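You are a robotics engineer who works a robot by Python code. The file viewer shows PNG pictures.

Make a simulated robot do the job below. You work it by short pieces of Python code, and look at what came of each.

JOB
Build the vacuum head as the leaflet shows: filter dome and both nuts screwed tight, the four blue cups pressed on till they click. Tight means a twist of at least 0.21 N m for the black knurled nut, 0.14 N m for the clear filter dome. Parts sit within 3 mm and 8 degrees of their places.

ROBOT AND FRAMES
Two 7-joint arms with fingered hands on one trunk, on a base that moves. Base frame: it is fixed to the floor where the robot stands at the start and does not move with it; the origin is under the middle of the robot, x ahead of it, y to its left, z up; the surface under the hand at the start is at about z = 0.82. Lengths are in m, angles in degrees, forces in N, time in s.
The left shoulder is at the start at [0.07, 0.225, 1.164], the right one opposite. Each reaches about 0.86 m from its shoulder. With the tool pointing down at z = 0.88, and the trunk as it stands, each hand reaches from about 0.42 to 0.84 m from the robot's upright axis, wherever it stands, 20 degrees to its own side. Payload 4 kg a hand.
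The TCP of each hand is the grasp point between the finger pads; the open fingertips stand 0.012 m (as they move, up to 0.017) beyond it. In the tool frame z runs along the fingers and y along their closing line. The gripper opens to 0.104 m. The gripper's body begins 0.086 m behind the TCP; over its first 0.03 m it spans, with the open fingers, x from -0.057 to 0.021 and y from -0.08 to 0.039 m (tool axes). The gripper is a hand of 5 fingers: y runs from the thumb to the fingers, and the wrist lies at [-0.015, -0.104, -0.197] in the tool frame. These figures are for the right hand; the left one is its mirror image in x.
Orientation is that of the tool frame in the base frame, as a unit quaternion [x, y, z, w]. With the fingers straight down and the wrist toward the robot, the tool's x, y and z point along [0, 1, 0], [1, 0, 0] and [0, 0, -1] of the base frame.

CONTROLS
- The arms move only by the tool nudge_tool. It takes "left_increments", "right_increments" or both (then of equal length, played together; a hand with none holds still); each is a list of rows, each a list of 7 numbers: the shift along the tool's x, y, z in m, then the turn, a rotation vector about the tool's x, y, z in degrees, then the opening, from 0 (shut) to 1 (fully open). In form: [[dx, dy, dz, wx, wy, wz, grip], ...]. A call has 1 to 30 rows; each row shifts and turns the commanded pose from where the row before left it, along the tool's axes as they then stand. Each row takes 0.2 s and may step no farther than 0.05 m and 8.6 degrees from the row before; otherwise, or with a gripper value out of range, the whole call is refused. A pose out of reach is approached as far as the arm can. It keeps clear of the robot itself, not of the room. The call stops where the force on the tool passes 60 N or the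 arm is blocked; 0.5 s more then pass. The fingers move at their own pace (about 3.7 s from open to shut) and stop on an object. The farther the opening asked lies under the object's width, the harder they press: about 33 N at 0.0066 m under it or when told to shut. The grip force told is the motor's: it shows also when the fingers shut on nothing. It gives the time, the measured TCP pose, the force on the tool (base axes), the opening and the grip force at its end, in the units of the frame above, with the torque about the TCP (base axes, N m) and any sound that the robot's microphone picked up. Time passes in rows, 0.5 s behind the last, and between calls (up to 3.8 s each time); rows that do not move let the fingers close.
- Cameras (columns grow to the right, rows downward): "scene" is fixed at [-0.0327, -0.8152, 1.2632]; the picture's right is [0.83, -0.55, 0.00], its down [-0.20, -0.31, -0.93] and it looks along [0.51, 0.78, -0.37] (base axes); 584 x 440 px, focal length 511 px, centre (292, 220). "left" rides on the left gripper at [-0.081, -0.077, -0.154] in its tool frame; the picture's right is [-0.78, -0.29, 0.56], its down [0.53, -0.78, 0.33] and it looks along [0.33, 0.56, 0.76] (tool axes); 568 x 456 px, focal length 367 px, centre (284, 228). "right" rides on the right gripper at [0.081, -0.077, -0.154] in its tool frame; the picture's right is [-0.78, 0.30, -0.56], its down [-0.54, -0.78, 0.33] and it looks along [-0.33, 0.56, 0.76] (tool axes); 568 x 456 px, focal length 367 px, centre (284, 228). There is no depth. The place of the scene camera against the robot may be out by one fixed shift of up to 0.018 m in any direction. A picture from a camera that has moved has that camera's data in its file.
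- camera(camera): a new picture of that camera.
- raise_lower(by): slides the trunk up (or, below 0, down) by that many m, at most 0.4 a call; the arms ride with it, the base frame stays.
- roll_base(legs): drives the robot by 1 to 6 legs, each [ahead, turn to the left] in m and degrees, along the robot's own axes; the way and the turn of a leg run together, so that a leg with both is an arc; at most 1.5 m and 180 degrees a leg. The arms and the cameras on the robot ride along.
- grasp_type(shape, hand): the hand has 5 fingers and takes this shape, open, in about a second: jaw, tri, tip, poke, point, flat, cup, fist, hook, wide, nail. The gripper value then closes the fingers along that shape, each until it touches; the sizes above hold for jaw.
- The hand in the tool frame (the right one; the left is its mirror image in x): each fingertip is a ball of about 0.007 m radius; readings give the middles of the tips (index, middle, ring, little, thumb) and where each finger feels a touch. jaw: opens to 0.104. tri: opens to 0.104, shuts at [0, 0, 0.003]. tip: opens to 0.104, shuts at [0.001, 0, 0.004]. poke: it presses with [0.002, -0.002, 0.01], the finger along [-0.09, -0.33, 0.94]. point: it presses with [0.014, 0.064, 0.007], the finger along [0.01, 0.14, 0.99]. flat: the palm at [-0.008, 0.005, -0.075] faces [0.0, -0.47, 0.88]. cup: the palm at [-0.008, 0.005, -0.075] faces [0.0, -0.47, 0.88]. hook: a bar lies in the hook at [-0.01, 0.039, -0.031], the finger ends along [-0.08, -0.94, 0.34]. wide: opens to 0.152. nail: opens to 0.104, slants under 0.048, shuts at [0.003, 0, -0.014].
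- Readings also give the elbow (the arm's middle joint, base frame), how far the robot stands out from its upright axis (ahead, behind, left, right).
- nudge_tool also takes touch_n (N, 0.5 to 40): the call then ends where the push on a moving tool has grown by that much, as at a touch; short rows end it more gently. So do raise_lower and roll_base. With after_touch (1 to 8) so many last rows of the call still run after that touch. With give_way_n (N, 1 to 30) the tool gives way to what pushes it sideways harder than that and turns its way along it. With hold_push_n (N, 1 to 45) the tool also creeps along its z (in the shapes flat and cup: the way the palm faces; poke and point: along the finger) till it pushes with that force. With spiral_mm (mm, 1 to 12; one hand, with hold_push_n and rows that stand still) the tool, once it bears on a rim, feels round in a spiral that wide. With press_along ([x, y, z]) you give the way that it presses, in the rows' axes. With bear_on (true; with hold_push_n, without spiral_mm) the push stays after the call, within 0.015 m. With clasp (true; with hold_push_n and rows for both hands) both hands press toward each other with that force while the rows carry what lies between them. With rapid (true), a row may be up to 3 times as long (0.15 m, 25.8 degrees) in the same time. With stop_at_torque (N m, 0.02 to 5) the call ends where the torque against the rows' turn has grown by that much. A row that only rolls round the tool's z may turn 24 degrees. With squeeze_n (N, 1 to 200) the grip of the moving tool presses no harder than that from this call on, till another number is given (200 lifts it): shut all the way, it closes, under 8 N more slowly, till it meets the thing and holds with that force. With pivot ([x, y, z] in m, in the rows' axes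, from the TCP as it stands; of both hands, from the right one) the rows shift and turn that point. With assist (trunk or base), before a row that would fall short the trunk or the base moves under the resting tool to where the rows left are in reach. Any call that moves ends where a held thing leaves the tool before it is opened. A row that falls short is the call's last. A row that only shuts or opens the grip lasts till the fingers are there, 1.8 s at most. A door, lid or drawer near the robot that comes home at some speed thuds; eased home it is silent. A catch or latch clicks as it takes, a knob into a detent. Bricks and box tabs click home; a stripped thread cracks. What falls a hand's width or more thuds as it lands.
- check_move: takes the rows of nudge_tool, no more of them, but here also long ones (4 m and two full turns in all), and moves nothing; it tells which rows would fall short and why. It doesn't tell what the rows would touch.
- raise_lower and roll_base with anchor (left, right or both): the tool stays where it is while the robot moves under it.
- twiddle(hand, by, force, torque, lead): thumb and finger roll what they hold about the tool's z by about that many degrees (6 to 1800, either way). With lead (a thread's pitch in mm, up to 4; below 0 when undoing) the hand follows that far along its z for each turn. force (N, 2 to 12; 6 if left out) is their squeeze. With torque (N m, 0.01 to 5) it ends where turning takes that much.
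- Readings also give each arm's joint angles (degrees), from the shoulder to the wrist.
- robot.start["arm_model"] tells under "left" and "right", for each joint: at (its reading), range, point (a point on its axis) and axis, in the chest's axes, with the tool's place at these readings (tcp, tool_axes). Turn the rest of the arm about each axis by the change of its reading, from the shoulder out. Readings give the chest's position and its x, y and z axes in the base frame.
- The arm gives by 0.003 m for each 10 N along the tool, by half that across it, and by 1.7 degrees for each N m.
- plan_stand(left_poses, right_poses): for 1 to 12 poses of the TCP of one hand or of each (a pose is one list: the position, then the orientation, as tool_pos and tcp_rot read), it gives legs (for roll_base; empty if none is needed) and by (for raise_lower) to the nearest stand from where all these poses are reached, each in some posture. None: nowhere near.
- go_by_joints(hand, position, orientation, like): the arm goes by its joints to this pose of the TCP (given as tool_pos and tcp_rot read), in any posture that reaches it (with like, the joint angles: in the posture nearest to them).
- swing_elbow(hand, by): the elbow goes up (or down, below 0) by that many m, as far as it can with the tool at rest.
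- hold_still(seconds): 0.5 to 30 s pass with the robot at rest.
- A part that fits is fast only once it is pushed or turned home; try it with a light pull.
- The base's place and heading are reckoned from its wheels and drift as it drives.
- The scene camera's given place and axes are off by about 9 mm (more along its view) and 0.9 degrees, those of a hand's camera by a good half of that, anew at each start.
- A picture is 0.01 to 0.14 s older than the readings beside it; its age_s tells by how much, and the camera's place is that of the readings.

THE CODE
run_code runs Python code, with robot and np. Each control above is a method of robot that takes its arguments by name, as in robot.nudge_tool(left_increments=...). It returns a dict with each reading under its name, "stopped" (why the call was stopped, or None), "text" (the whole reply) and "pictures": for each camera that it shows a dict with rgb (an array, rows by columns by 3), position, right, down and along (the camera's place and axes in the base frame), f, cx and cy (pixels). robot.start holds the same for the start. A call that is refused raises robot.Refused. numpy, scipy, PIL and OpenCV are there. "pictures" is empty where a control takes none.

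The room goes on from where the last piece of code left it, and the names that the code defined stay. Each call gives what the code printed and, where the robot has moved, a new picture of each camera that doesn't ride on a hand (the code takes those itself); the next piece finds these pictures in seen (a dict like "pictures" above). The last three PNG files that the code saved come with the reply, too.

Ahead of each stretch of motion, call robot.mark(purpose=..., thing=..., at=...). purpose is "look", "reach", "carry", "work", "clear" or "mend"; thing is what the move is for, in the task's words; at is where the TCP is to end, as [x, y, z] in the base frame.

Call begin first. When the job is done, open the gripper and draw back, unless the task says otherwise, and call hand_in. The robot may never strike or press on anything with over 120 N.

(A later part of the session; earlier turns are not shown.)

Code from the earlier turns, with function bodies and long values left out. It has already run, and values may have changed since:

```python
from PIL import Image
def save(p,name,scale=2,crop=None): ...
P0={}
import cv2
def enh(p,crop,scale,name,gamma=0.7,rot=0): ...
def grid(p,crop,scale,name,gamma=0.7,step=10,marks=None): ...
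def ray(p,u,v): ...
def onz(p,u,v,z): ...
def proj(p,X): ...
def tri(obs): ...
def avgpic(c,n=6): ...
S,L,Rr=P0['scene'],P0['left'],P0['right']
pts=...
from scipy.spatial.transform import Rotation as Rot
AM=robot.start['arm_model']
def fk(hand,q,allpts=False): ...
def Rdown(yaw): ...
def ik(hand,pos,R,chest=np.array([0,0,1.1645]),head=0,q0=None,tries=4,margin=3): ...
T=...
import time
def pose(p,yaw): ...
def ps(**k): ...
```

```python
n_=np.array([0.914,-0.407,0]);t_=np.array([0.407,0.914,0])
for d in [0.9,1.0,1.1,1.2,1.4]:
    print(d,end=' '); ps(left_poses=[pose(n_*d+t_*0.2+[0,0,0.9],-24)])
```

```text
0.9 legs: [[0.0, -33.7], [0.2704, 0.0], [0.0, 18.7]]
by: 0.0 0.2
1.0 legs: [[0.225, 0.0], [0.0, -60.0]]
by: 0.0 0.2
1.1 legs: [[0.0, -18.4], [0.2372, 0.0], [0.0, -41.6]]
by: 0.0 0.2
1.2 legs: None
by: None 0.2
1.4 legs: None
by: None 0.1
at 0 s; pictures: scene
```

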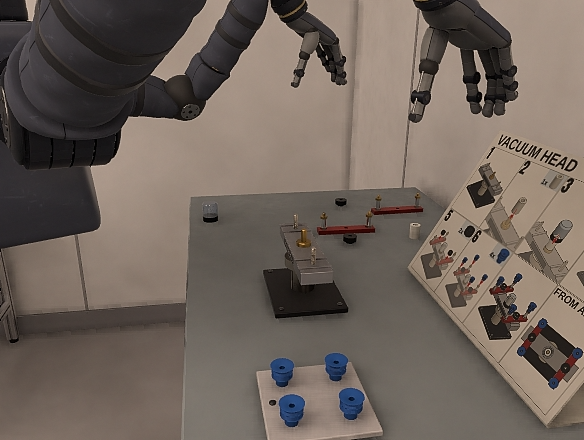

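```python
for ang in [90,150,180,-120]:
  for d in [1.1,1.2,1.4,1.6]:
    print(ang,d,end=' '); r=robot.plan_stand(left_poses=[pose([d*np.cos(np.radians(ang)),d*np.sin(np.radians(ang)),0.9],ang)]); print(r['text'].replace('\n',' '))
```

```text
90 1.1 legs: [[0.0, -90.0], [-0.3, 0.0], [0.0, 90.0]] by: 0.0
90 1.2 legs: [[0.0, -90.0], [-0.375, 0.0], [0.0, 90.0]] by: 0.0
90 1.4 legs: [[0.0, 82.9], [0.6047, 0.0], [0.0, -82.9]] by: 0.0
90 1.6 legs: [[0.0, 79.7], [0.8385, 0.0], [0.0, -79.7]] by: 0.0
150 1.1 legs: [[0.0, -18.4], [-0.4743, 0.0], [0.0, 18.4]] by: 0.0
150 1.2 legs: [[0.0, -23.2], [-0.5712, 0.0], [0.0, 23.2]] by: 0.0
150 1.4 legs: [[0.0, -16.7], [-0.783, 0.0], [0.0, 16.7]] by: 0.0
150 1.6 legs: [[0.0, -22.6], [-0.975, 0.0], [0.0, 22.6]] by: 0.0
180 1.1 legs: [[0.0, 7.1], [-0.6047, 0.0], [0.0, -7.1]] by: 0.0
180 1.2 legs: [[0.0, 12.5], [-0.6915, 0.0], [0.0, -12.5]] by: 0.0
180 1.4 legs: [[0.0, 4.8], [-0.9031, 0.0], [0.0, -4.8]] by: 0.0
180 1.6 legs: [[-1.125, 0.0]] by: 0.0
-120 1.1 legs: [[0.0, 73.3], [-0.783, 0.0], [0.0, -73.3]] by: 0.0
-120 1.2 legs: [[0.0, 70.0], [-0.8779, 0.0], [0.0, -70.0]] by: 0.0
-120 1.4 legs: [[0.0, 69.0], [-1.0446, 0.0], [0.0, -69.0]] by: 0.0
-120 1.6 legs: [[0.0, 66.4], [-1.3098, 0.0], [0.0, -66.4]] by: 0.0
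at 0 s; pictures: scene
```

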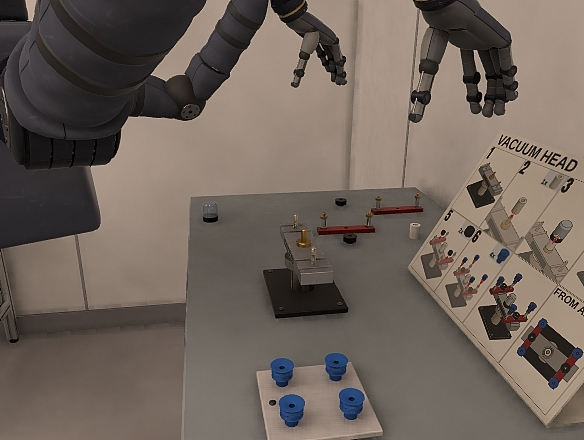

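```python
def fkb(hand,Q):
    m=AM[hand]; N=len(Q); R=np.tile(np.eye(3),(N,1,1)); t=np.zeros((N,3)); pts=[];axs=[]
    for i in range(7):
        a=np.array(m['axis'][i]);a=a/np.linalg.norm(a); p=np.array(m['point'][i])
        pts.append(R@p+t); axs.append(R@a)
        th=np.radians(Q[:,i]-m['at'][i])[:,None,None]; K=np.array([[0,-a[2],a[1]],[a[2],0,-a[0]],[-a[1],a[0],0]])
        Ri=np.eye(3)+np.sin(th)*K+(1-np.cos(th))*(K@K)
        t=np.einsum('nij,nj->ni',R,p-Ri@p)+t; R=R@Ri
    return R@np.array(m['tcp'])+t,R@np.array(m['tool_axes']).T,np.stack(pts,1),np.stack(axs,1)
def ikb(hand,P,Rt,q0,margin=8,its=50):
    rg=np.array(AM[hand]['range']); lo,hi=rg[:,0]+margin,rg[:,1]-margin; lo[3]=max(lo[3],25)
    Q=np.tile(np.clip(q0,lo,hi),(len(P),1)).astype(float)
    for it in range(its):
        p,R,pts,axs=fkb(hand,Q)
        e=np.c_[P-p,0.3*Rot.from_matrix(Rt@R.transpose(0,2,1)).as_rotvec()]
        J=np.concatenate([np.cross(axs,p[:,None]-pts),0.3*axs],2).transpose(0,2,1)
        for _ in range(2):
            dq=np.degrees(np.einsum('nij,ni->nj',J,np.linalg.solve(J@J.transpose(0,2,1)+2e-4*np.eye(6),e[...,None])[...,0]))
            blk=((Q<=lo+1e-6)&(dq<0))|((Q>=hi-1e-6)&(dq>0))
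            J=J*(~blk)[:,None,:]
        dq*=np.minimum(1,15/(np.abs(dq).max(1)+1e-9))[:,None]
        Q=np.clip(Q+dq,lo,hi)
    return np.linalg.norm(e,axis=1),Q,pts
# reach maps in the chest frame
xs=np.arange(0.1,0.86,0.05); ys=np.arange(-0.45,0.76,0.05); zs=np.array([-0.5,-0.42,-0.34,-0.26,-0.18]); yaws=np.arange(-135,136,15)
G=np.array(np.meshgrid(xs,ys,zs,yaws,indexing='ij')).reshape(4,-1).T
RD={y:Rdown(y) for y in yaws}
t=time.time()
e,Q,pts=ikb('left',G[:,:3],np.array([RD[int(y)] for y in G[:,3]]),np.array([20,70,-10,90,80,-70,30.]),its=40)
print(time.time()-t)
OK=(e<1.5e-3).reshape(len(xs),len(ys),len(zs),len(yaws))
for yaw in [-90,-45,0,60]:
    print('yaw',yaw,'z',zs)
    for i in range(len(xs))[::-1]:
        print(f'{xs[i]:.2f}',' | '.join(''.join('#' if OK[i,j,k,list(yaws).index(yaw)] else (':' if abs(ys[j])<1e-6 else '.') for j in range(len(ys))[::-1]) for k in range(len(zs))))
```

```text
#######....
0.40 ....#################.... | ...##################.... | ...##################.... | ..###################.... | ...##################....
0.35 ....#################.... | ...##################.... | ..###################.... | ..###################.... | ....#################....
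0.30 ...##################.... | ..###################.... | ..###################.... | .##########....######.... | ..#..######....:#####....
0.25 ...##################.... | ..###################.... | .#########.....:#####.... | .#.######......:.####.... | ......###......:.####....
0.20 ..###################.... | ..##########...######.... | .########......:.####.... | .....####......:..###.... | .......#.......:..##.....
0.15 ..###################.... | .#########.....:#####.... | .########......:.####.... | .......#.......:..##..... | ...............:..##.....
0.10 ..###################.... | .#########.....:#####.... | .......#.......:..###.... | .#.............:..#...... | ...............:.........
yaw -45 z [-0.5  -0.42 -0.34 -0.26 -0.18]
0.85 ...............:......... | ...............:......... | ...............:......... | ...............:......... | ...............:.........
0.80 ...............:......... | ...............:......... | ...............:......... | ...............:......... | ...............:.........
0.75 ...............:......... | ...............:......... | ............##.:......... | ..........#####:......... | ..........######.........
0.70 ...............:......... | .........#######......... | ........##########....... | .......###########....... | .......###########.......
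0.65 ........#########........ | .......############...... | ......#############...... | .....##############...... | .....###############.....
0.60 .......############...... | .....###############..... | .....###############..... | ....################..... | ....################.....
0.55 .....###############..... | ....################..... | ....################..... | ...##################.... | ...##################....
0.50 ....################..... | ...##################.... | ...##################.... | ..###################.... | ..###################....
0.45 ...##################.... | ...##################.... | ..###################.... | ..###################.... | ..###################....
0.40 ...##################.... | ..###################.... | ..###################.... | .###########.########.... | .##########...#######....
0.35 ..###################.... | ..###################.... | .##########....######.... | .#########.....:#####.... | .########......:#####....
0.30 ..###################.... | .####################.... | .########......:#####.... | ########.......:.###..... | ########.......:.###.....
0.25 ..###################.... | .#########.....######.... | .########......:.###..... | ########.......:..##..... | ########.......:..##.....
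0.20 ..###################.... | .#########.....:#####.... | ########.......:.###..... | #######........:..#...... | ..#####........:..#......
0.15 ..###################.... | .########......:#####.... | ########.......:.###..... | #######........:......... | ....###........:.........
0.10 ..#########..########.... | .#########.....:#####.... | ########.......:.###..... | ..#####........:......... | ...............:.........
yaw 0 z [-0.5  -0.42 -0.34 -0.26 -0.18]
0.85 ...............:......... | ...............:......... | ...............:......... | ...............:......... | ...............:.........
0.80 ...............:......... | ...............:......... | ...............:......... | .........####..:......... | .........####..:.........
0.75 ...............:......... | ........######.:......... | .......#########......... | ......###########........ | ......###########........
0.70 ........#######:......... | ......###########........ | .....#############....... | ....##############....... | ....##############.......
0.65 .....############........ | ....##############....... | ...###############....... | ...################...... | ...################......
0.60 ....##############....... | ...################...... | ..#################...... | ..#################...... | ..#################......
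0.55 ...################...... | ..#################...... | .##################...... | .##################...... | .###################.....
0.50 ..#################...... | .##################...... | .###################..... | ####################..... | ####################.....
0.45 ..#################...... | .###################..... | ####################..... | ####################..... | ####################.....
0.40 .###################..... | ####################..... | ##########...#######..... | ########......#####...... | ########......#####......
0.35 .###################..... | ####################..... | ########......#####...... | #######........####...... | #######........:###......
0.30 ####################..... | #########....#######..... | #######........####...... | #######........:##....... | ######.........:##.......
0.25 ####################..... | ########......#####...... | #######........:#........ | ######.........:#........ | ######.........:.........
0.20 ####################..... | ########.......####...... | #######........:#........ | ######.........:......... | ######.........:.........
0.15 ##########.#########..... | ########.......####...... | #######........:......... | ######.........:......... | ######.........:.........
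0.10 #########...########..... | ########......#####...... | #######........:##....... | ######.........:......... | ######.........:.........
yaw 60 z [-0.5  -0.42 -0.34 -0.26 -0.18]
0.85 ...............:......... | ...............:......... | ...............:......... | ...............:......... | ...............:.........
0.80 ...............:......... | ...............:......... | ...............:......... | ...............:......... | ...............:.........
0.75 ...............:......... | ...............:......... | ........###....:......... | ......######...:......... | ......#######..:.........
0.70 ...............:......... | ......#######..:......... | ....##########.:......... | ....###########:......... | ....###########:.........
0.65 .....#########.:......... | ...############:......... | ..##############......... | ..##############......... | ..##############.........
0.60 ...############:......... | ..##############......... | .################........ | .################........ | .################........
0.55 ..##############......... | .################........ | #################........ | #################........ | #################........
0.50 .################........ | #################........ | #################........ | #################........ | #################........
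0.45 #################........ | #################........ | #################........ | #################........ | #################........
0.40 ################......... | #################........ | ##############.:......... | ########..####.:......... | ########...######........
0.35 ################......... | #############..:......... | #######........:......... | ######.........:......... | ######........##.........
0.30 ################......... | ###############:......... | ######.........:......... | #####..........:......... | #####.........#:.........
0.25 ################......... | #######........:......... | #####..........:......... | ####...........:......... | ####...........:.........
0.20 #################........ | ######......#..:......... | #####..........:......... | ####...........:......... | ####...........:.........
0.15 #################........ | ######.......#.:......... | #####..........:......... | ####...........:......... | ####...........:.........
0.10 #######...#######........ | ######.......#.:......... | #####..........:......... | ####...........:......... | ####...........:.........
at 0 s; pictures: none, as the robot has not moved
```

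```python
from scipy.interpolate import RegularGridInterpolator as RGI
from scipy import ndimage as ndi
# signed distance (m) to the border of the reach, per z and yaw
SD=np.zeros(OK.shape)
for k in range(len(zs)):
    for m in range(len(yaws)):
        o=np.pad(OK[:,:,k,m],1)
        SD[:,:,k,m]=(np.where(o,ndi.distance_transform_edt(o)-.5,-(ndi.distance_transform_edt(~o)-.5))*0.05)[1:-1,1:-1]
Fi=RGI((xs,ys,zs,yaws),SD,bounds_error=False,fill_value=-1)
def marg(hand,p,yaw,ST):
    c,s=np.cos(np.radians(ST[:,2])),np.sin(np.radians(ST[:,2]))
    dx,dy=p[0]-ST[:,0],p[1]-ST[:,1]
    x,y=c*dx+s*dy,-s*dx+c*dy; z=p[2]-1.1645-ST[:,3]; w=yaw-ST[:,2]
    if hand=='right': y=-y;w=-w
    return Fi(np.c_[x,y,z,w])
ST=np.array(np.meshgrid(np.arange(0,0.33,0.02),np.arange(-0.14,0.3,0.02),np.arange(-60,21,5),[0.03,0.08,0.12,0.16],indexing='ij')).reshape(4,-1).T
def best(hand,p,zlist,yl): return np.max([np.min([marg(hand,[p[0],p[1],z],y,ST) for z in zlist],0) for y in yl],0)
al=range(-135,136,15)
posts=[np.array(T[s])+k*0.052*n_ for s in ['studL','studR'] for k in (-1,1)]
for name,hb,yb in [('left bars','left',-114),('right bars','right',66),('left66','left',66)]:
    M={'filter':best('left',T['filter'],[0.84,0.92],al),'dome':best('left',T['dome'],[0.85,0.92],al),'centre':best('left',T['centre'],[0.93,1.0],al),
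    'barB':best(hb,T['barB'],[0.83,0.9],[yb]),'barA':best(hb,T['barA'],[0.83,0.9],[yb]),'sL':best(hb,T['studL'],[0.9,0.97],[yb]),'sR':best(hb,T['studR'],[0.9,0.97],[yb]),
    'nutB':best('left',T['nutB'],[0.83,0.9],al),'cups':best('right',T['cups'],[0.85,0.92],al),'posts':np.min([best('right',p,[0.96,1.0],al) for p in posts],0)}
    A=np.array(list(M.values())); sc=A.min(0)+0.1*A.mean(0)
    print(name,list(M))
    for i in np.argsort(-sc)[:6]: print(ST[i],np.round(A[:,i],2))
    A2=np.delete(A,[1,8],0); sc=A2.min(0)+0.1*A2.mean(0); print(' w/o dome, cups')
    for i in np.argsort(-sc)[:4]: print(ST[i],np.round(A[:,i],2))
```

```text
left bars ['filter', 'dome', 'centre', 'barB', 'barA', 'sL', 'sR', 'nutB', 'cups', 'posts']
[  0.18   0.06 -35.     0.16] [ 0.16 -0.    0.09 -0.    0.17  0.03  0.12  0.18  0.17  0.05]
[  0.26   0.28 -45.     0.16] [ 0.1   0.    0.07  0.04  0.18  0.13 -0.    0.18  0.17  0.12]
[  0.2    0.04 -30.     0.16] [ 0.17 -0.01  0.09  0.    0.18  0.02  0.12  0.18  0.15  0.01]
[  0.28   0.28 -50.     0.16] [ 0.13 -0.01  0.09  0.06  0.19  0.13  0.02  0.17  0.17  0.12]
[  0.3    0.28 -50.     0.16] [ 0.14 -0.01  0.07  0.08  0.17  0.12  0.01  0.18  0.17  0.1 ]
[  0.24   0.28 -45.     0.16] [ 0.09 -0.01  0.08  0.02  0.16  0.14  0.01  0.18  0.17  0.13]
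 w/o dome, cups
[  0.28   0.26 -60.     0.16] [ 0.18 -0.04  0.15  0.1   0.13  0.09  0.09  0.17  0.16  0.13]
[  0.26   0.28 -60.     0.12] [ 0.16 -0.12  0.15  0.1   0.12  0.09  0.09  0.17  0.15  0.14]
[  0.26   0.26 -60.     0.16] [ 0.17 -0.04  0.15  0.08  0.14  0.09  0.09  0.18  0.16  0.14]
[  0.24   0.28 -55.     0.03] [ 0.17 -0.16  0.14  0.09  0.1   0.08  0.09  0.16  0.15  0.11]
right bars ['filter', 'dome', 'centre', 'barB', 'barA', 'sL', 'sR', 'nutB', 'cups', 'posts']
[  0.3    0.2  -25.     0.16] [ 0.09 -0.02 -0.01 -0.02  0.17 -0.    0.08  0.19  0.14 -0.02]
[  0.28   0.2  -20.     0.16] [ 0.07 -0.01 -0.03 -0.02  0.17 -0.01  0.08  0.19  0.11 -0.03]
[  0.24   0.18 -15.     0.16] [ 0.04 -0.01 -0.02 -0.03  0.15 -0.    0.07  0.19  0.09 -0.01]
[  0.22   0.18 -15.     0.12] [ 0.05 -0.02 -0.01 -0.03  0.15 -0.01  0.06  0.17  0.11 -0.01]
[  0.18   0.14 -10.     0.08] [ 0.04 -0.    0.01 -0.03  0.16 -0.02  0.03  0.16  0.09 -0.02]
[  0.26   0.18 -15.     0.16] [ 0.05 -0.01 -0.02 -0.01  0.17 -0.02  0.07  0.18  0.07 -0.03]
 w/o dome, cups
[  0.3    0.26 -35.     0.03] [ 0.14 -0.14 -0.01 -0.01  0.16  0.04  0.12  0.16  0.15  0.  ]
[  0.28   0.24 -30.     0.03] [ 0.12 -0.13 -0.01 -0.    0.16  0.01  0.09  0.15  0.15  0.  ]
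[  0.3    0.24 -35.     0.03] [ 0.15 -0.15  0.01 -0.02  0.15  0.02  0.1   0.15  0.14 -0.01]
[  0.26   0.22 -25.     0.08] [ 0.09 -0.1  -0.01 -0.01  0.17 -0.    0.07  0.17  0.16 -0.02]
left66 ['filter', 'dome', 'centre', 'barB', 'barA', 'sL', 'sR', 'nutB', 'cups', 'posts']
[  0.     0.24 -60.     0.03] [ 0.04  0.02  0.16 -0.05  0.07 -0.05 -0.05  0.12  0.1   0.02]
[  0.02   0.14 -40.     0.03] [ 0.05  0.03  0.16 -0.05  0.07 -0.06 -0.05  0.13  0.15  0.13]
[  0.     0.12 -40.     0.03] [ 0.04  0.05  0.15 -0.06  0.08 -0.05 -0.03  0.11  0.15  0.11]
[  0.     0.22 -55.     0.03] [ 0.04  0.03  0.17 -0.05  0.07 -0.05 -0.04  0.13  0.13  0.04]
[  0.02   0.26 -60.     0.08] [ 0.04  0.03  0.16 -0.06  0.05 -0.05 -0.05  0.14  0.08  0.03]
[  0.     0.18 -50.     0.03] [ 0.05  0.03  0.16 -0.05  0.08 -0.06 -0.04  0.14  0.17  0.06]
 w/o dome, cups
[  0.     0.24 -60.     0.03] [ 0.04  0.02  0.16 -0.05  0.07 -0.05 -0.05  0.12  0.1   0.02]
[  0.02   0.14 -40.     0.03] [ 0.05  0.03  0.16 -0.05  0.07 -0.06 -0.05  0.13  0.15  0.13]
[  0.     0.22 -55.     0.03] [ 0.04  0.03  0.17 -0.05  0.07 -0.05 -0.04  0.13  0.13  0.04]
[  0.     0.12 -40.     0.03] [ 0.04  0.05  0.15 -0.06  0.08 -0.05 -0.03  0.11  0.15  0.11]
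at 0 s; pictures: none, as the robot has not moved
```

```python
def probe(x,y,h):
    c,s=np.cos(np.radians(h)),np.sin(np.radians(h))
    def W(px,py,yaw): return pose([x+c*px-s*py,y+s*px+c*py,1.0],yaw+h)
    Lp=[];Rp=[]
    for a in [-25,0,50,100,130]:
        r=0.70
        Lp.append(W(0.07+r*np.cos(np.radians(a)),0.225+r*np.sin(np.radians(a)),a)); Rp.append(W(0.07+r*np.cos(np.radians(a)),-0.225-r*np.sin(np.radians(a)),-a))
    r=robot.plan_stand(left_poses=Lp,right_poses=Rp)
    if r['legs'] is None: return None
    X=np.zeros(3)
    for a,b in r['legs']:
        X[:2]+=a*np.array([np.cos(np.radians(X[2])),np.sin(np.radians(X[2]))]); X[2]+=b
    return X
print(probe(0,0,0),probe(0.225,0.075,-30),probe(0.225,0.225,0))
for h in [-45,0,45]:
  print('heading',h)
  for x in [0.375,0.3,0.225,0.15]:
    row=[]
    for y in [0.45,0.375,0.3,0.225,0.15,0.075]:
        X=probe(x,y,h); row.append('-' if X is None else ('#' if np.allclose(X,[x,y,h],atol=0.02,rtol=0.02) else '?'))
    print(x,' '.join(row))
```

```text
[0. 0. 0.] [  0.2251   0.0749 -30.    ] [0.225 0.225 0.   ]
heading -45
0.375 - - - - - -
0.3 - - - - - -
0.225 - - - - - -
0.15 - - - - - -
heading 0
0.375 - - - - - -
0.3 - - - - # #
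0.225 - - - # # #
0.15 # # # # # #
heading 45
0.375 - - - - - -
0.3 - - - - - -
0.225 - - - - - -
0.15 - - - - - -
at 0 s; pictures: scene
```

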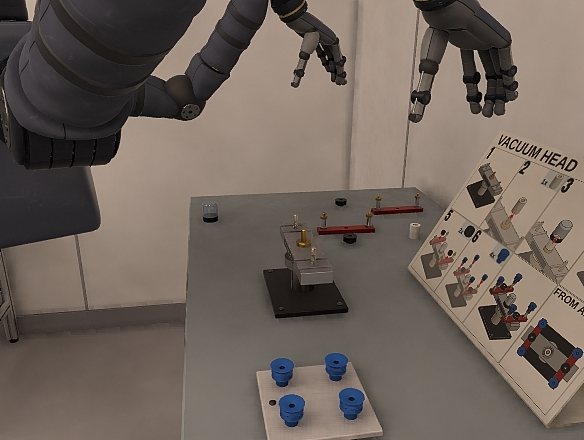

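```python
for h in [-60,-30,-15,0,15,30,60]:
  print('heading',h)
  for x in [0.375,0.3,0.225,0.15,0.075]:
    row=[]
    for y in [0.45,0.375,0.3,0.225,0.15,0.075,0]:
        X=probe(x,y,h); row.append('-' if X is None else ('#' if np.allclose(X,[x,y,h],atol=0.02,rtol=0.02) else '?'))
    print(f'{x:.3f}',' '.join(row))
```

```text
heading -60
0.375 - - - - - - -
0.300 - - - - # - -
0.225 - - - - # # #
0.150 # # # # # # #
0.075 # # # # # # #
heading -30
0.375 - - - - - - -
0.300 - - - - # # #
0.225 - - - # # # #
0.150 # # # # # # #
0.075 # # # # # # #
heading -15
0.375 - - - - - - -
0.300 - - - - # # #
0.225 - - - # # # #
0.150 # # # # # # #
0.075 # # # # # # #
heading 0
0.375 - - - - - - -
0.300 - - - - # # -
0.225 - - - # # # #
0.150 # # # # # # #
0.075 # # # # # # #
heading 15
0.375 - - - - - - -
0.300 - - - - # - -
0.225 - - - # # # #
0.150 # # # # # # #
0.075 # # # # # # #
heading 30
0.375 - - - - - - -
0.300 - - - - - - -
0.225 - - - # # # #
0.150 # # # # # # #
0.075 # # # # # # #
heading 60
0.375 - - - - - - -
0.300 - - - - - - -
0.225 - - - # # - -
0.150 # # # # # # #
0.075 # # # # # # #
at 0 s; pictures: scene
```

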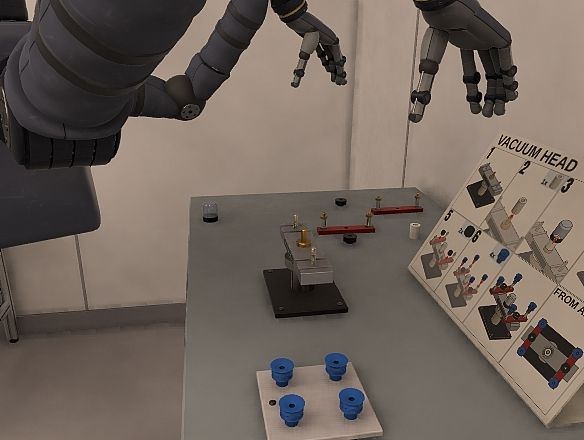

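```python
def rng_(hand,p,zlist,st):
    ST=np.array([st],float)
    m=[(y,min(marg(hand,[p[0],p[1],z],y+st[2],ST)[0] for z in zlist)) for y in range(-135,136,15)]
    return ''.join('#' if v>0.04 else ('+' if v>0 else '.') for y,v in m)
print('rel yaw -135..135; -90 is col 3, 0 is col 9')
for h in [-24,-32]:
  print('heading',h)
  for hand,k,zl in [('left','filter',[.84,.92]),('left','dome',[.85,.92]),('left','centre',[.93,.98]),('left','barA',[.83,.9]),('left','studL',[.9,.97]),('left','studR',[.9,.97]),('left','nutA',[.83,.9]),('left','nutB',[.83,.9]),('right','cups',[.85,.92]),('right','barA',[.83,.9]),('right','nutA',[.83,.9]),('right','studR',[.9,.97])]+[('right',i,[.95,.98]) for i in range(4)]:
    p=T[k] if k in T else posts[k]
    print(hand.ljust(6),str(k).ljust(7),' | '.join(rng_(hand,p,zl,[0,0,h,tr]) for tr in [0,0.05,0.1]))
  for a in [0.15,0.2,0.25]:
    print('barB',a,'     ',' | '.join(rng_('left',T['barB'],[.83,.9],[a*np.cos(np.radians(h)),a*np.sin(np.radians(h)),h,tr]) for tr in [0,0.05,0.1]))
```

```text
rel yaw -135..135; -90 is col 3, 0 is col 9
heading -24
left   filter  .......+++++++..... | .......+++++++..... | ........++++.......
left   dome    #####+++........... | ######++........... | ########+..........
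left   centre  ##############+.... | #############+..... | #############+.....
left   barA    .+++#############++ | ...+#############++ | ...++###########+++
left   studL   ######+++++##+..... | #######++++##+..... | ########++###+.....
left   studR   #############++.... | #############+..... | ############++.....
left   nutA    .++##############++ | ..++#############+. | ..++############++.
left   nutB    .......++######++.. | .......++######++.. | ........++###+++...
right  cups    ....++......++##### | ....++......+###### | ....+++...++#######
right  barA    ................... | ................... | ...................
right  nutA    ................... | ................... | ...................
right  studR   .....+####++####### | .....+####++####### | .....+#############
right  0       ......++########### | ......++########### | ......++###########
right  1       ......+############ | ......+############ | ......+###########+
right  2       ....++++++..++##### | ......++++..++##### | ......+#++++++#####
right  3       ..+################ | ...++############## | ....+##############
barB 0.15       ....++###########++ | .....++#########++. | ......+#########+..
barB 0.2       ..++##############+ | ...++#############+ | ....++###########+.
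barB 0.25       ++################+ | +++###############+ | ..++##############+
heading -32
left   filter  ......++######++... | .......++####++.... | .......++###+++....
left   dome    ++####+............ | #######+........... | ########++.........
left   centre  ######+++++###+.... | #######++++##+..... | ########++###+.....
left   barA    +++###############+ | .+++##############+ | ..++##############+
left   studL   ######+++++++#+.... | ######+++++++#+.... | ######++++++##+....
left   studR   #############+..... | #############+..... | #############+.....
left   nutA    ++###############+. | +++##############+. | .++##############+.
left   nutB    .......+#########++ | .......++#######++. | .......++######++..
right  cups    ....+#+++++++###### | ....+#++++++####### | ....+###+++########
right  barA    ................... | ................... | ...................
right  nutA    ................... | ................... | ...................
right  studR   .....+############# | .....+############# | .....+#############
right  0       ........++######### | ........++######### | ........++#########
right  1       .......++#########+ | ........+#########+ | ........+#########+
right  2       .....+###+++++##### | ......+##+++++##### | ......+###+++######
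right  3       ...+############### | ...++############## | ....+##############
barB 0.15       ....+++###########+ | .....++##########++ | ......+##########++
barB 0.2       +++++############## | ...++############## | .....+#############
barB 0.25       +++################ | +++################ | ...++##############
at 0 s; pictures: none, as the robot has not moved
```

```python
ST_={'r':robot.start}
PICS={'S0':dict(P0['scene'],cam='scene',ep=0),'L0':dict(P0['left'],cam='left',ep=0),'R0':dict(P0['right'],cam='right',ep=0)}
for k in PICS: PICS[k]['st']=robot.start
EP=0
def upd(r,show=True,hand=None):
    ST_['r']=r
    if show:
        for l in r['text'].split('\n'):
            other={'left':'right_','right':'left_',None:'zzz'}[hand]
            if l.startswith(other) or l.startswith('stands out') or l.startswith('chest axes') or l.startswith('trunk travel'): continue
            print(l)
        if r.get('stopped'): print('STOPPED:',r['stopped'])
    return r
def cur(hand):
    r=ST_['r']; return np.array(r[hand+'_tool_pos']),Rot.from_quat(r[hand+'_tcp_rot']).as_matrix()
def snap(cam,name,n=3):
    p,_=avgpic(cam,n); p['cam']=cam; p['ep']=EP; p['st']=ST_['r']; PICS[name]=p; return p
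robot.mark(purpose='reach',thing='white filter',at=[0.785,-0.08,0.84])
upd(robot.roll_base(legs=[[0,-28]])); EP=1
upd(robot.grasp_type(shape='tip',hand='left'),hand='left')
save(snap('left','L1'),'a.png');save(snap('right','R1'),'b.png');snap('scene','S1');
```

```text
time_s: 2.0
left_tool_pos: [0.5801, -0.2359, 1.1488]
left_tcp_rot: [0.859, 0.511, 0.0, -0.001]
left_force: [-0.4, 0.4, 0.9]
left_wrist_torque: [-0.03, 0.0, 0.02]
left_width: 0.1037
left_grasp_force: 0.1
left_shape: jaw
left_fingertips: [[-0.0064, 0.0583, 0.0026], [0.0108, 0.0593, 0.0039], [0.028, 0.0594, -0.0004], [0.0425, 0.0573, -0.0195], [0.0, -0.0604, 0.0019]]
left_joint angles: [77.7, 5.4, -33.1, 83.9, 27.3, -115.2, 35.9]
left_elbow: [0.4669, 0.0292, 1.1145]
right_tool_pos: [0.2452, -0.5659, 1.159]
right_tcp_rot: [0.859, 0.512, 0.0, 0.0]
right_force: [0.0, -0.9, -0.7]
right_wrist_torque: [0.01, -0.01, -0.03]
right_width: 0.1038
right_grasp_force: 0.1
right_shape: jaw
right_fingertips: [[0.0064, 0.0579, 0.0029], [-0.0105, 0.0587, 0.0036], [-0.0282, 0.0588, 0.0002], [-0.0431, 0.0578, -0.0195], [-0.0004, -0.0589, 0.0025]]
right_joint angles: [-2.7, 117.5, 19.0, 109.3, 103.8, -61.3, 29.7]
right_elbow: [-0.1581, -0.499, 1.3182]
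robot x, y, heading: [-0.0025, 0.0007, -28.4]
chest position: [0.0007, -0.0012, 1.1639]
time_s: 2.9
left_tool_pos: [0.5786, -0.2356, 1.149]
left_tcp_rot: [0.859, 0.512, -0.001, -0.001]
left_force: [-0.7, -0.5, 0.3]
left_wrist_torque: [-0.02, 0.0, 0.03]
left_width: 0.0978
left_grasp_force: 0.1
left_shape: tip
left_fingertips: [[0.0005, 0.0582, 0.002], [0.0088, -0.004, -0.0432], [0.0256, -0.007, -0.0509], [0.0362, -0.0093, -0.0548], [0.0, -0.0604, 0.0019]]
left_joint angles: [77.7, 5.4, -33.1, 83.9, 27.3, -115.2, 35.9]
left_elbow: [0.4669, 0.0292, 1.1145]
robot x, y, heading: [-0.0025, 0.0007, -28.3]
chest position: [-0.0004, -0.0006, 1.1644]
at 5 s; pictures: scene, a.png, b.png
```

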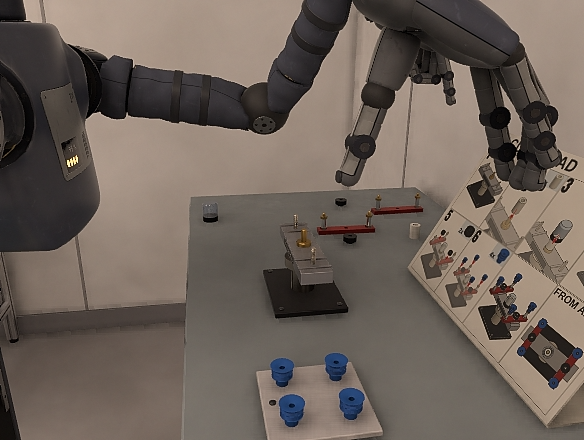

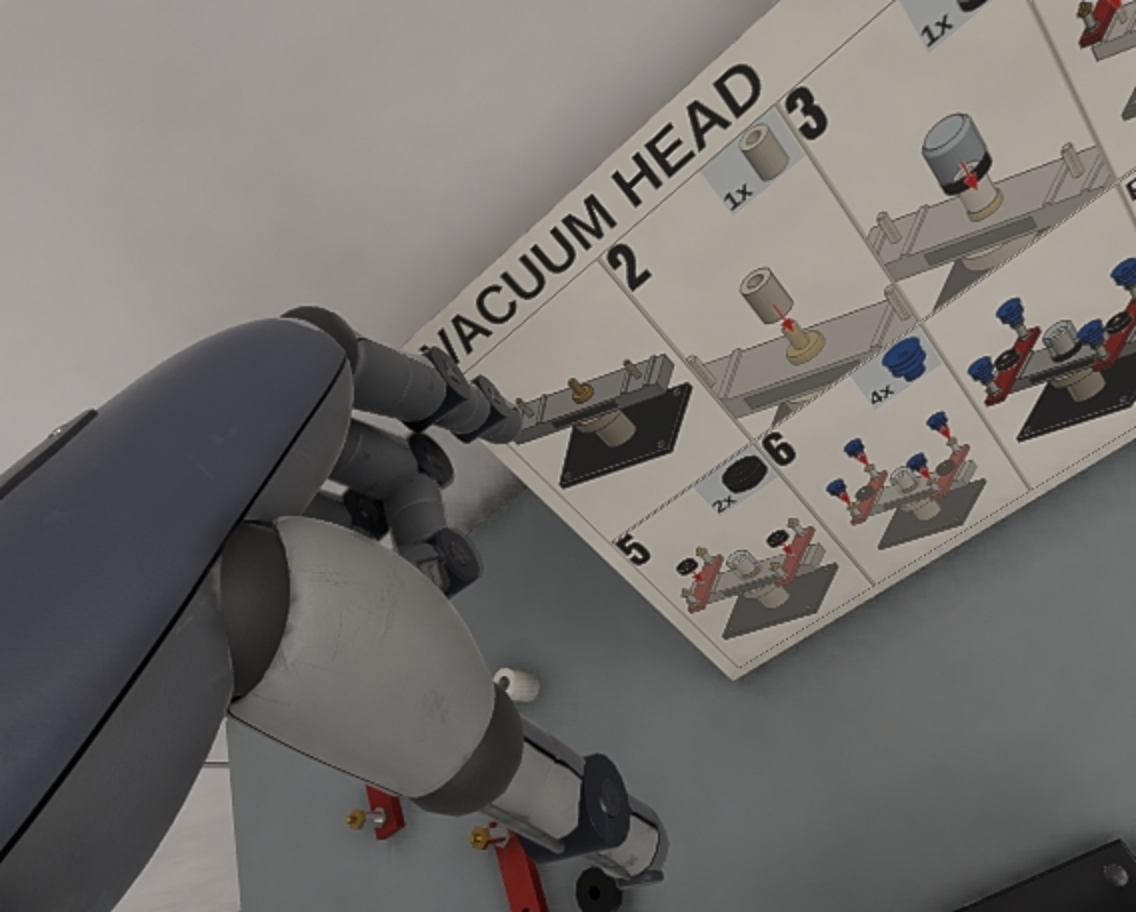

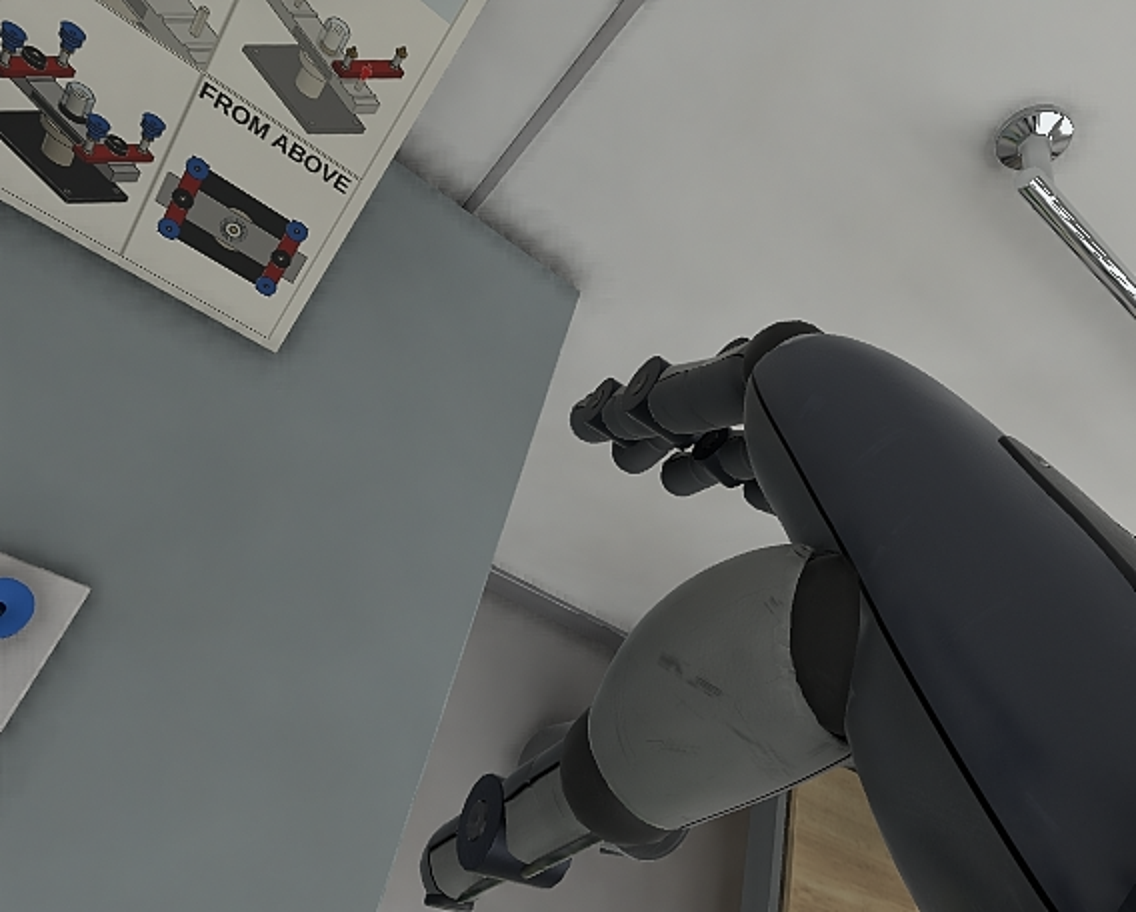

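```python
LF={'S0':{(0,0):(495.3,147),(1,0):(525.7,159.5),(0,1):(453,209.3),(1,1):(479.8,227.3),(2,1):(515,252.5),(3,1):(559.5,285),(0,2):(411.3,266.5),(1,2):(434.5,292),(2,2):(463.3,323),(3,2):(499.3,363),(4,2):(546,414.5)},
'R0':{k:(v[0]/2,v[1]/2) for k,v in {(0,0):(425,27),(1,0):(540,190),(0,1):(260,194),(1,1):(366,338),(2,1):(470,476),(3,1):(570,610),(0,2):(128,323),(1,2):(228,455),(2,2):(324,581),(3,2):(418,702)}.items()},
'L1':{k:(v[0]/2,v[1]/2) for k,v in {(1,0):(598,258),(2,0):(775,103),(1,1):(757,441),(2,1):(922,318),(0,2):(738,667),(1,2):(875,585),(2,2):(1030,490)}.items()},
'R1':{k:(v[0]/2,v[1]/2) for k,v in {(3,1):(203,73),(3,2):(121,255),(4,2):(270,338),(4,1):(360,178)}.items()}}
def lfxy(c,r): return (30+c*200,90+r*280)
def rect(name,H):
    g=np.asarray(PICS[name]['rgb']).astype(np.float32).mean(2)
    Hs=np.array([[1,0,-.5],[0,1,-.5],[0,0,1]])@H
    return cv2.warpPerspective(g,Hs,(860,680),flags=cv2.INTER_CUBIC|cv2.WARP_INVERSE_MAP)
HH={k:cv2.findHomography(np.array([lfxy(*c) for c in v],float),np.array(list(v.values()),float))[0] for k,v in LF.items()}
RC={k:rect(k,HH[k]) for k in HH}
Image.fromarray(np.clip(np.vstack([np.hstack([RC['S0'],RC['R0']]),np.hstack([RC['L1'],RC['R1']])])*1.4,0,255).astype(np.uint8)).save('a.png')
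def match(A,B,x,y,w=30,s=8):
    if x-w-s<0 or y-w-s<0 or x+w+s>=860 or y+w+s>=680: return None
    a=A[y-w:y+w+1,x-w:x+w+1]; b=B[y-w-s:y+w+s+1,x-w-s:x+w+s+1]
    if (a==0).any() or (b==0).any(): return None
    m=cv2.matchTemplate(cv2.GaussianBlur(b,(0,0),1.5),cv2.GaussianBlur(a,(0,0),1.0),cv2.TM_CCOEFF_NORMED)
    i,j=np.unravel_index(m.argmax(),m.shape)
    if m.max()<0.9 or i in (0,2*s) or j in (0,2*s): return None
    dx=0.5*(m[i,j-1]-m[i,j+1])/(m[i,j-1]-2*m[i,j]+m[i,j+1]); dy=0.5*(m[i-1,j]-m[i+1,j])/(m[i-1,j]-2*m[i,j]+m[i+1,j])
    return x+j-s+dx,y+i-s+dy
def hp(H,x,y): v=H@[x,y,1]; return v[:2]/v[2]
cs=cv2.goodFeaturesToTrack(cv2.GaussianBlur(RC['S0'],(0,0),2),60,0.03,50,blockSize=21)[:,0].astype(int)
OBS={}
for i,(x,y) in enumerate(cs):
    o={}
    for k in ['R0','L1','R1']:
        m=match(RC['S0'],RC[k],x,y)
        if m: o[k]=hp(HH[k],*m)
    if o: o['S0']=hp(HH['S0'],x,y); OBS[f'lf{i}']=o
print(len(OBS),[sum(k in o for o in OBS.values()) for k in ['R0','L1','R1']])
def tipsW(st,hand):
    return np.array(st[hand+'_tool_pos'])+np.array(st[hand+'_fingertips'])@Rot.from_quat(st[hand+'_tcp_rot']).as_matrix().T
def ballo(p,X,r):
    d=X-p['position']; d/=np.linalg.norm(d); a=np.cross(d,[0.3,0.2,1]);a/=np.linalg.norm(a);b=np.cross(d,a)
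    th=np.linspace(0,2*np.pi,40)[:,None]; return proj(p,X+r*(np.cos(th)*a+np.sin(th)*b))
p=PICS['S1']; grid(p,(320,40,584,210),5,'b.png',marks=[ballo(p,X,.007) for h in ['left','right'] for X in tipsW(p['st'],h)])
p=PICS['S0']; grid(p,(270,30,534,140),5,'c.png',marks=[ballo(p,X,.007) for h in ['left','right'] for X in tipsW(p['st'],h)])
```

```text
53 [50, 43, 11]
at 5 s; pictures: a.png, b.png, c.png
```

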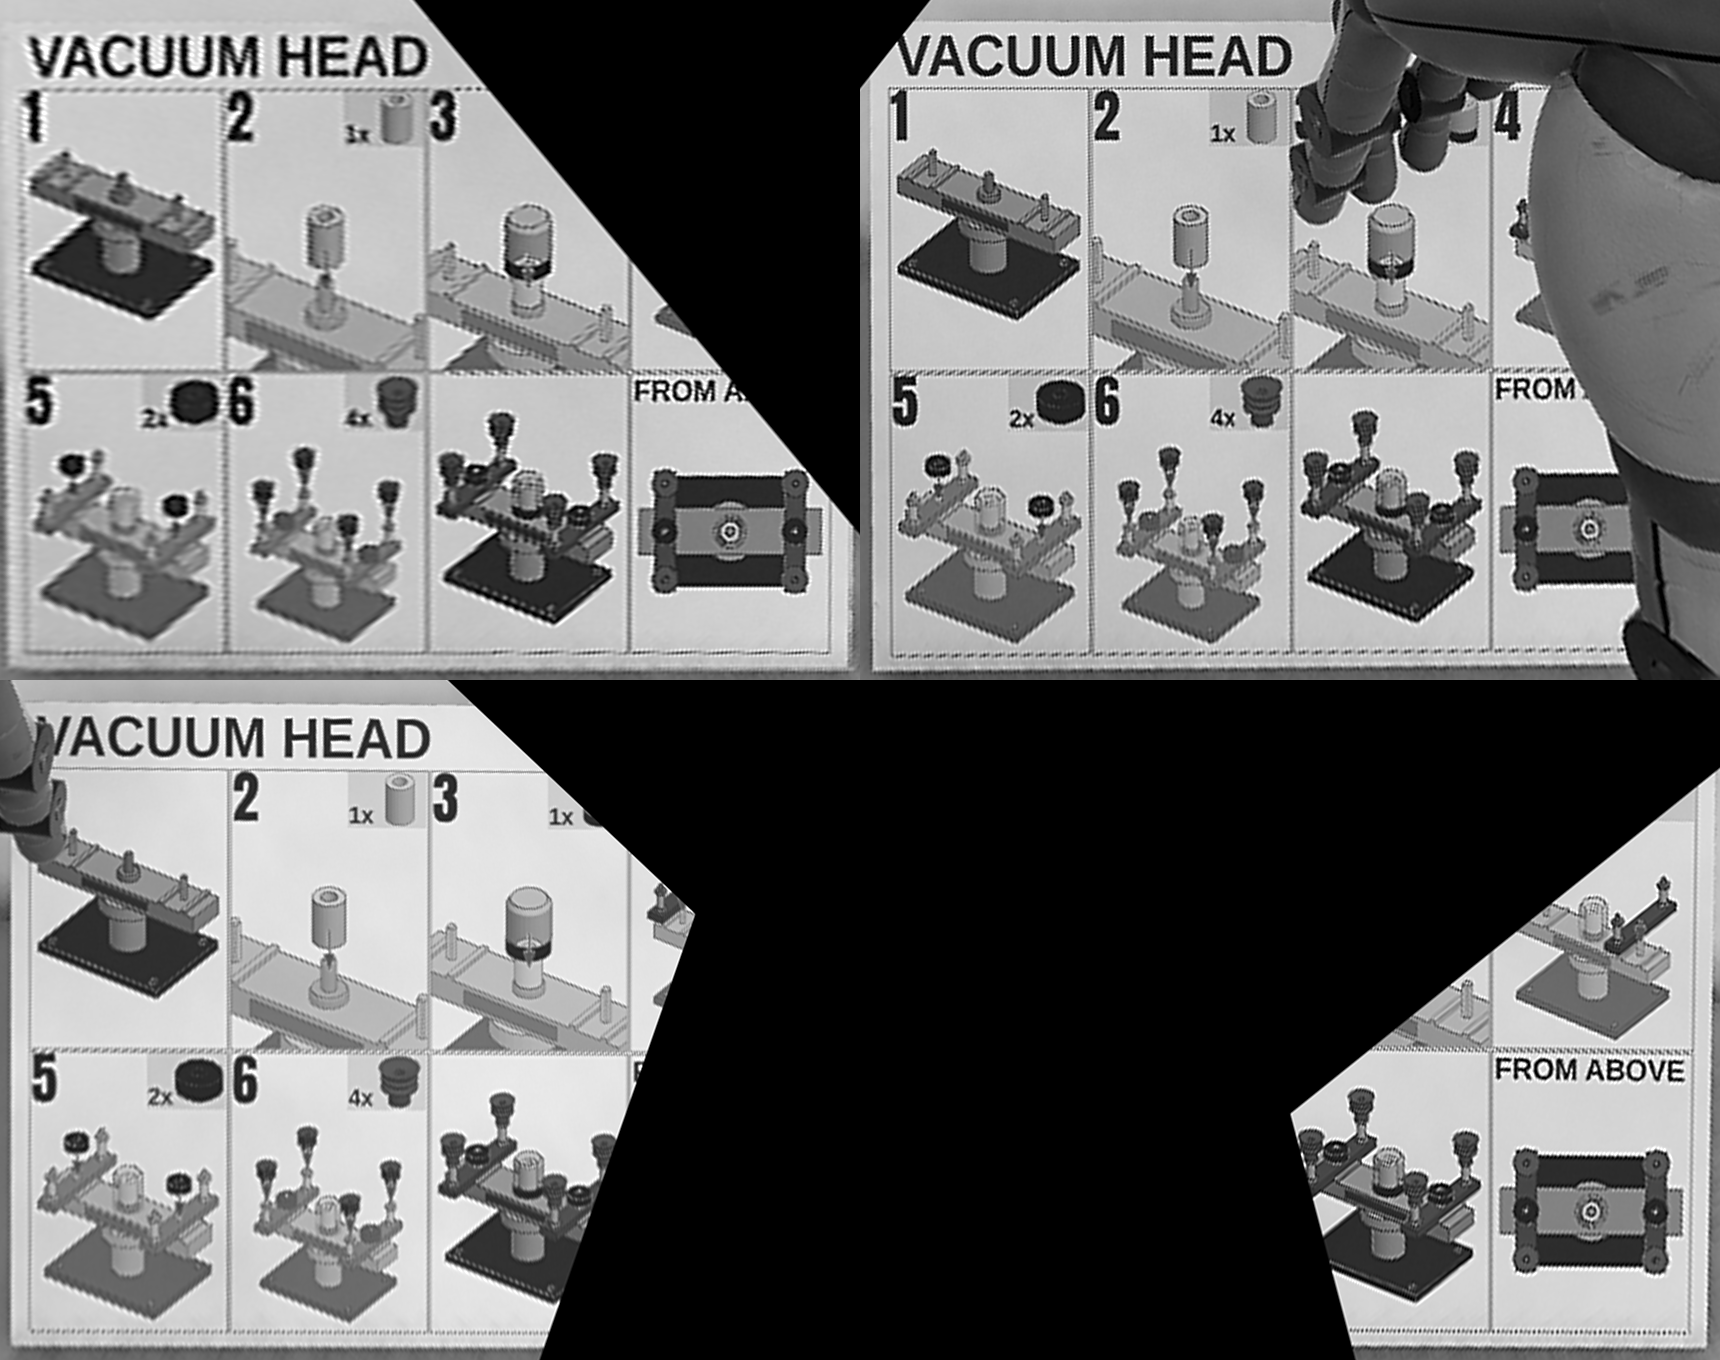

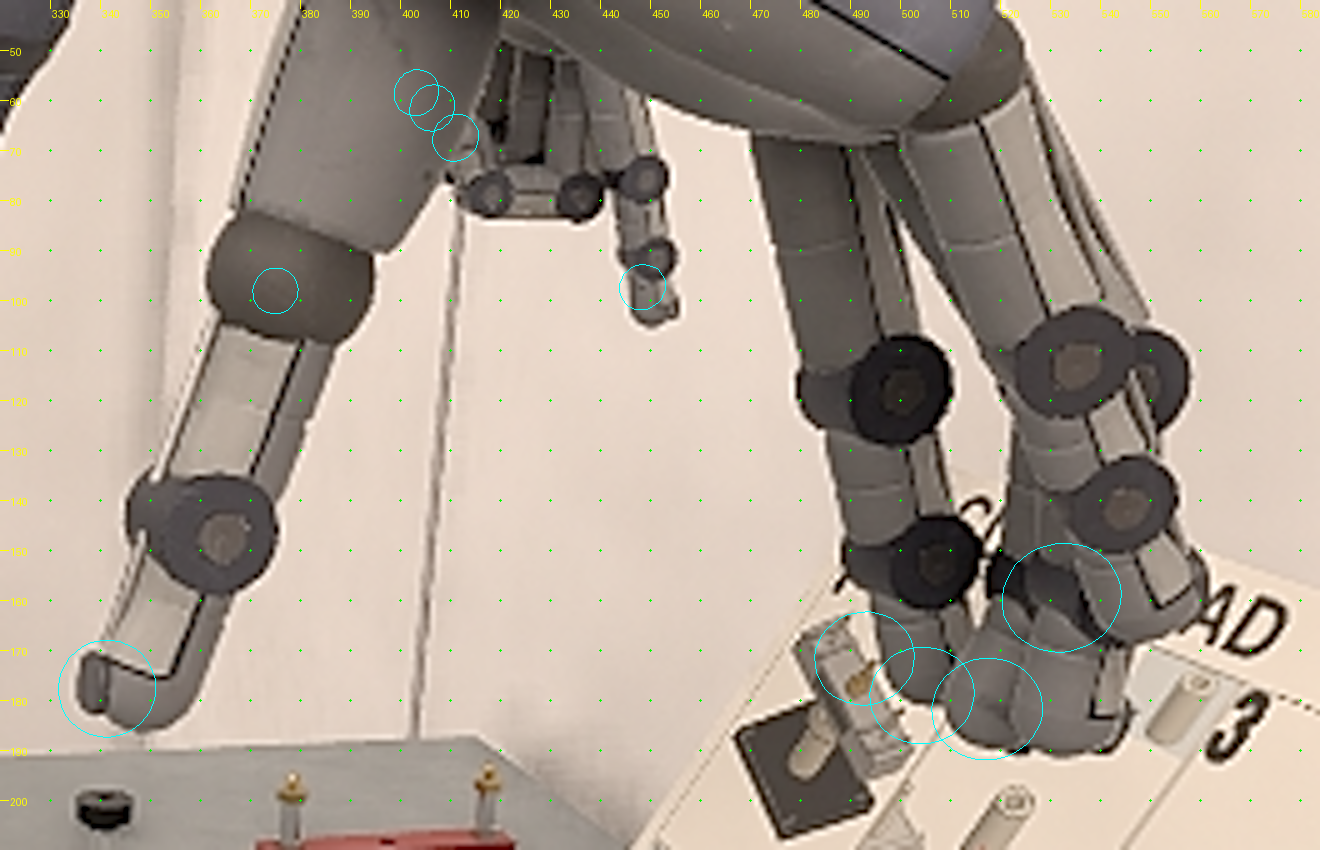

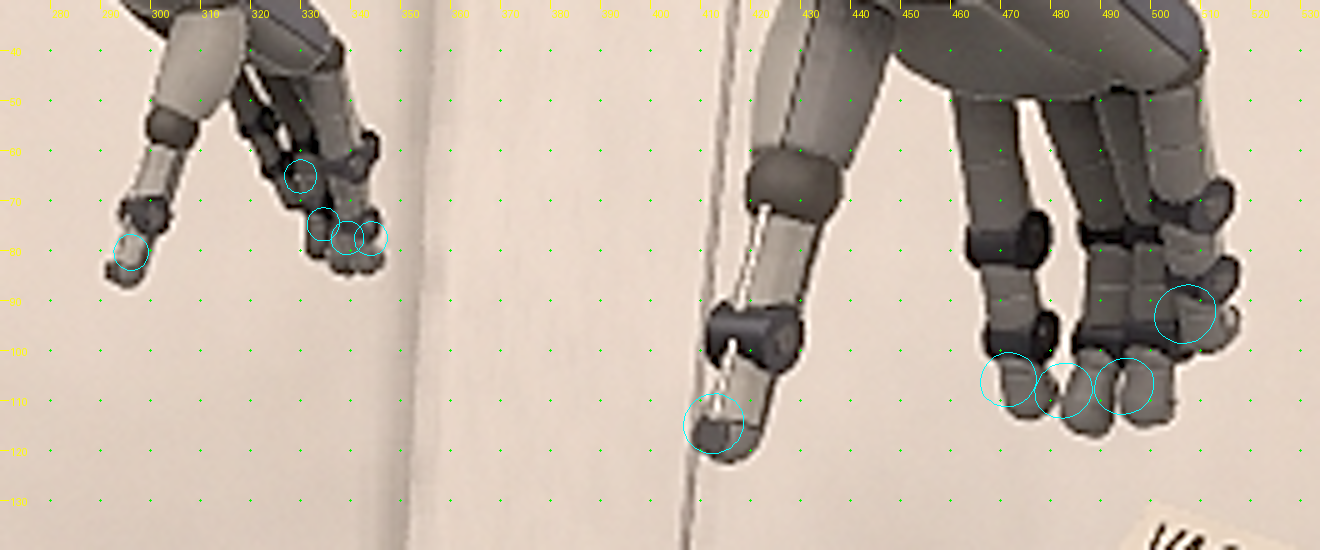

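```python
def mosaic(ims,name,cols=2):
    w=max(i.width for i in ims);h=max(i.height for i in ims); rows=(len(ims)+cols-1)//cols
    M=Image.new('RGB',(w*cols,h*rows))
    for k,i in enumerate(ims): M.paste(i,((k%cols)*w,(k//cols)*h))
    M.save(name)
def box(p,u,v,r):
    H,W=p['rgb'].shape[:2]; x0=int(np.clip(round(u-r),0,W-2*r)); y0=int(np.clip(round(v-r),0,H-2*r)); return (x0,y0,x0+2*r,y0+2*r)
ims=[]
for k,h in [('L1','left'),('R1','right')]:
    p=PICS[k]; W=tipsW(p['st'],h)
    pos=np.array(p['st'][h+'_tool_pos']);R=Rot.from_quat(p['st'][h+'_tcp_rot']).as_matrix()
    print(R.T@(p['position']-pos),R.T@p['right'],R.T@p['down'],R.T@p['along'])
    for i in (0,4): ims.append(grid(p,box(p,*proj(p,W[i]),35),6,None,gamma=0.5,marks=[ballo(p,X,.007) for X in W]))
for k,h in [('L0','left'),('R0','right')]:
    p=PICS[k]
    pos=np.array(p['st'][h+'_tool_pos']);R=Rot.from_quat(p['st'][h+'_tcp_rot']).as_matrix()
    print(R.T@(p['position']-pos),R.T@p['right'],R.T@p['down'],R.T@p['along'])
mosaic(ims,'a.png')
ims=[grid(PICS[k],box(PICS[k],u,v,20),9,None,gamma=0.6) for k,u,v in [('L1',298,440),('L1',555,435),('L1',240,420),('L1',182,410),('R1',289,146),('R1',40,296),('L0',262,154),('L1',256,342)]]
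mosaic(ims,'b.png',4)
```

```text
[-0.0813 -0.078  -0.1551] [-0.7754 -0.2964  0.5577] [ 0.5364 -0.7752  0.3337] [0.3334 0.5578 0.76  ]
[ 0.0819 -0.0751 -0.1542] [-0.7772  0.2955 -0.5555] [-0.5333 -0.778   0.3322] [-0.334   0.5546  0.7623]
[-0.0799 -0.0778 -0.1535] [-0.7765 -0.295   0.5568] [ 0.5342 -0.7767  0.3335] [0.3342 0.5564 0.7608]
[ 0.08   -0.0775 -0.1541] [-0.7774  0.2957 -0.5551] [-0.5332 -0.778   0.3324] [-0.3336  0.5544  0.7625]
at 5 s; pictures: a.png, b.png
```

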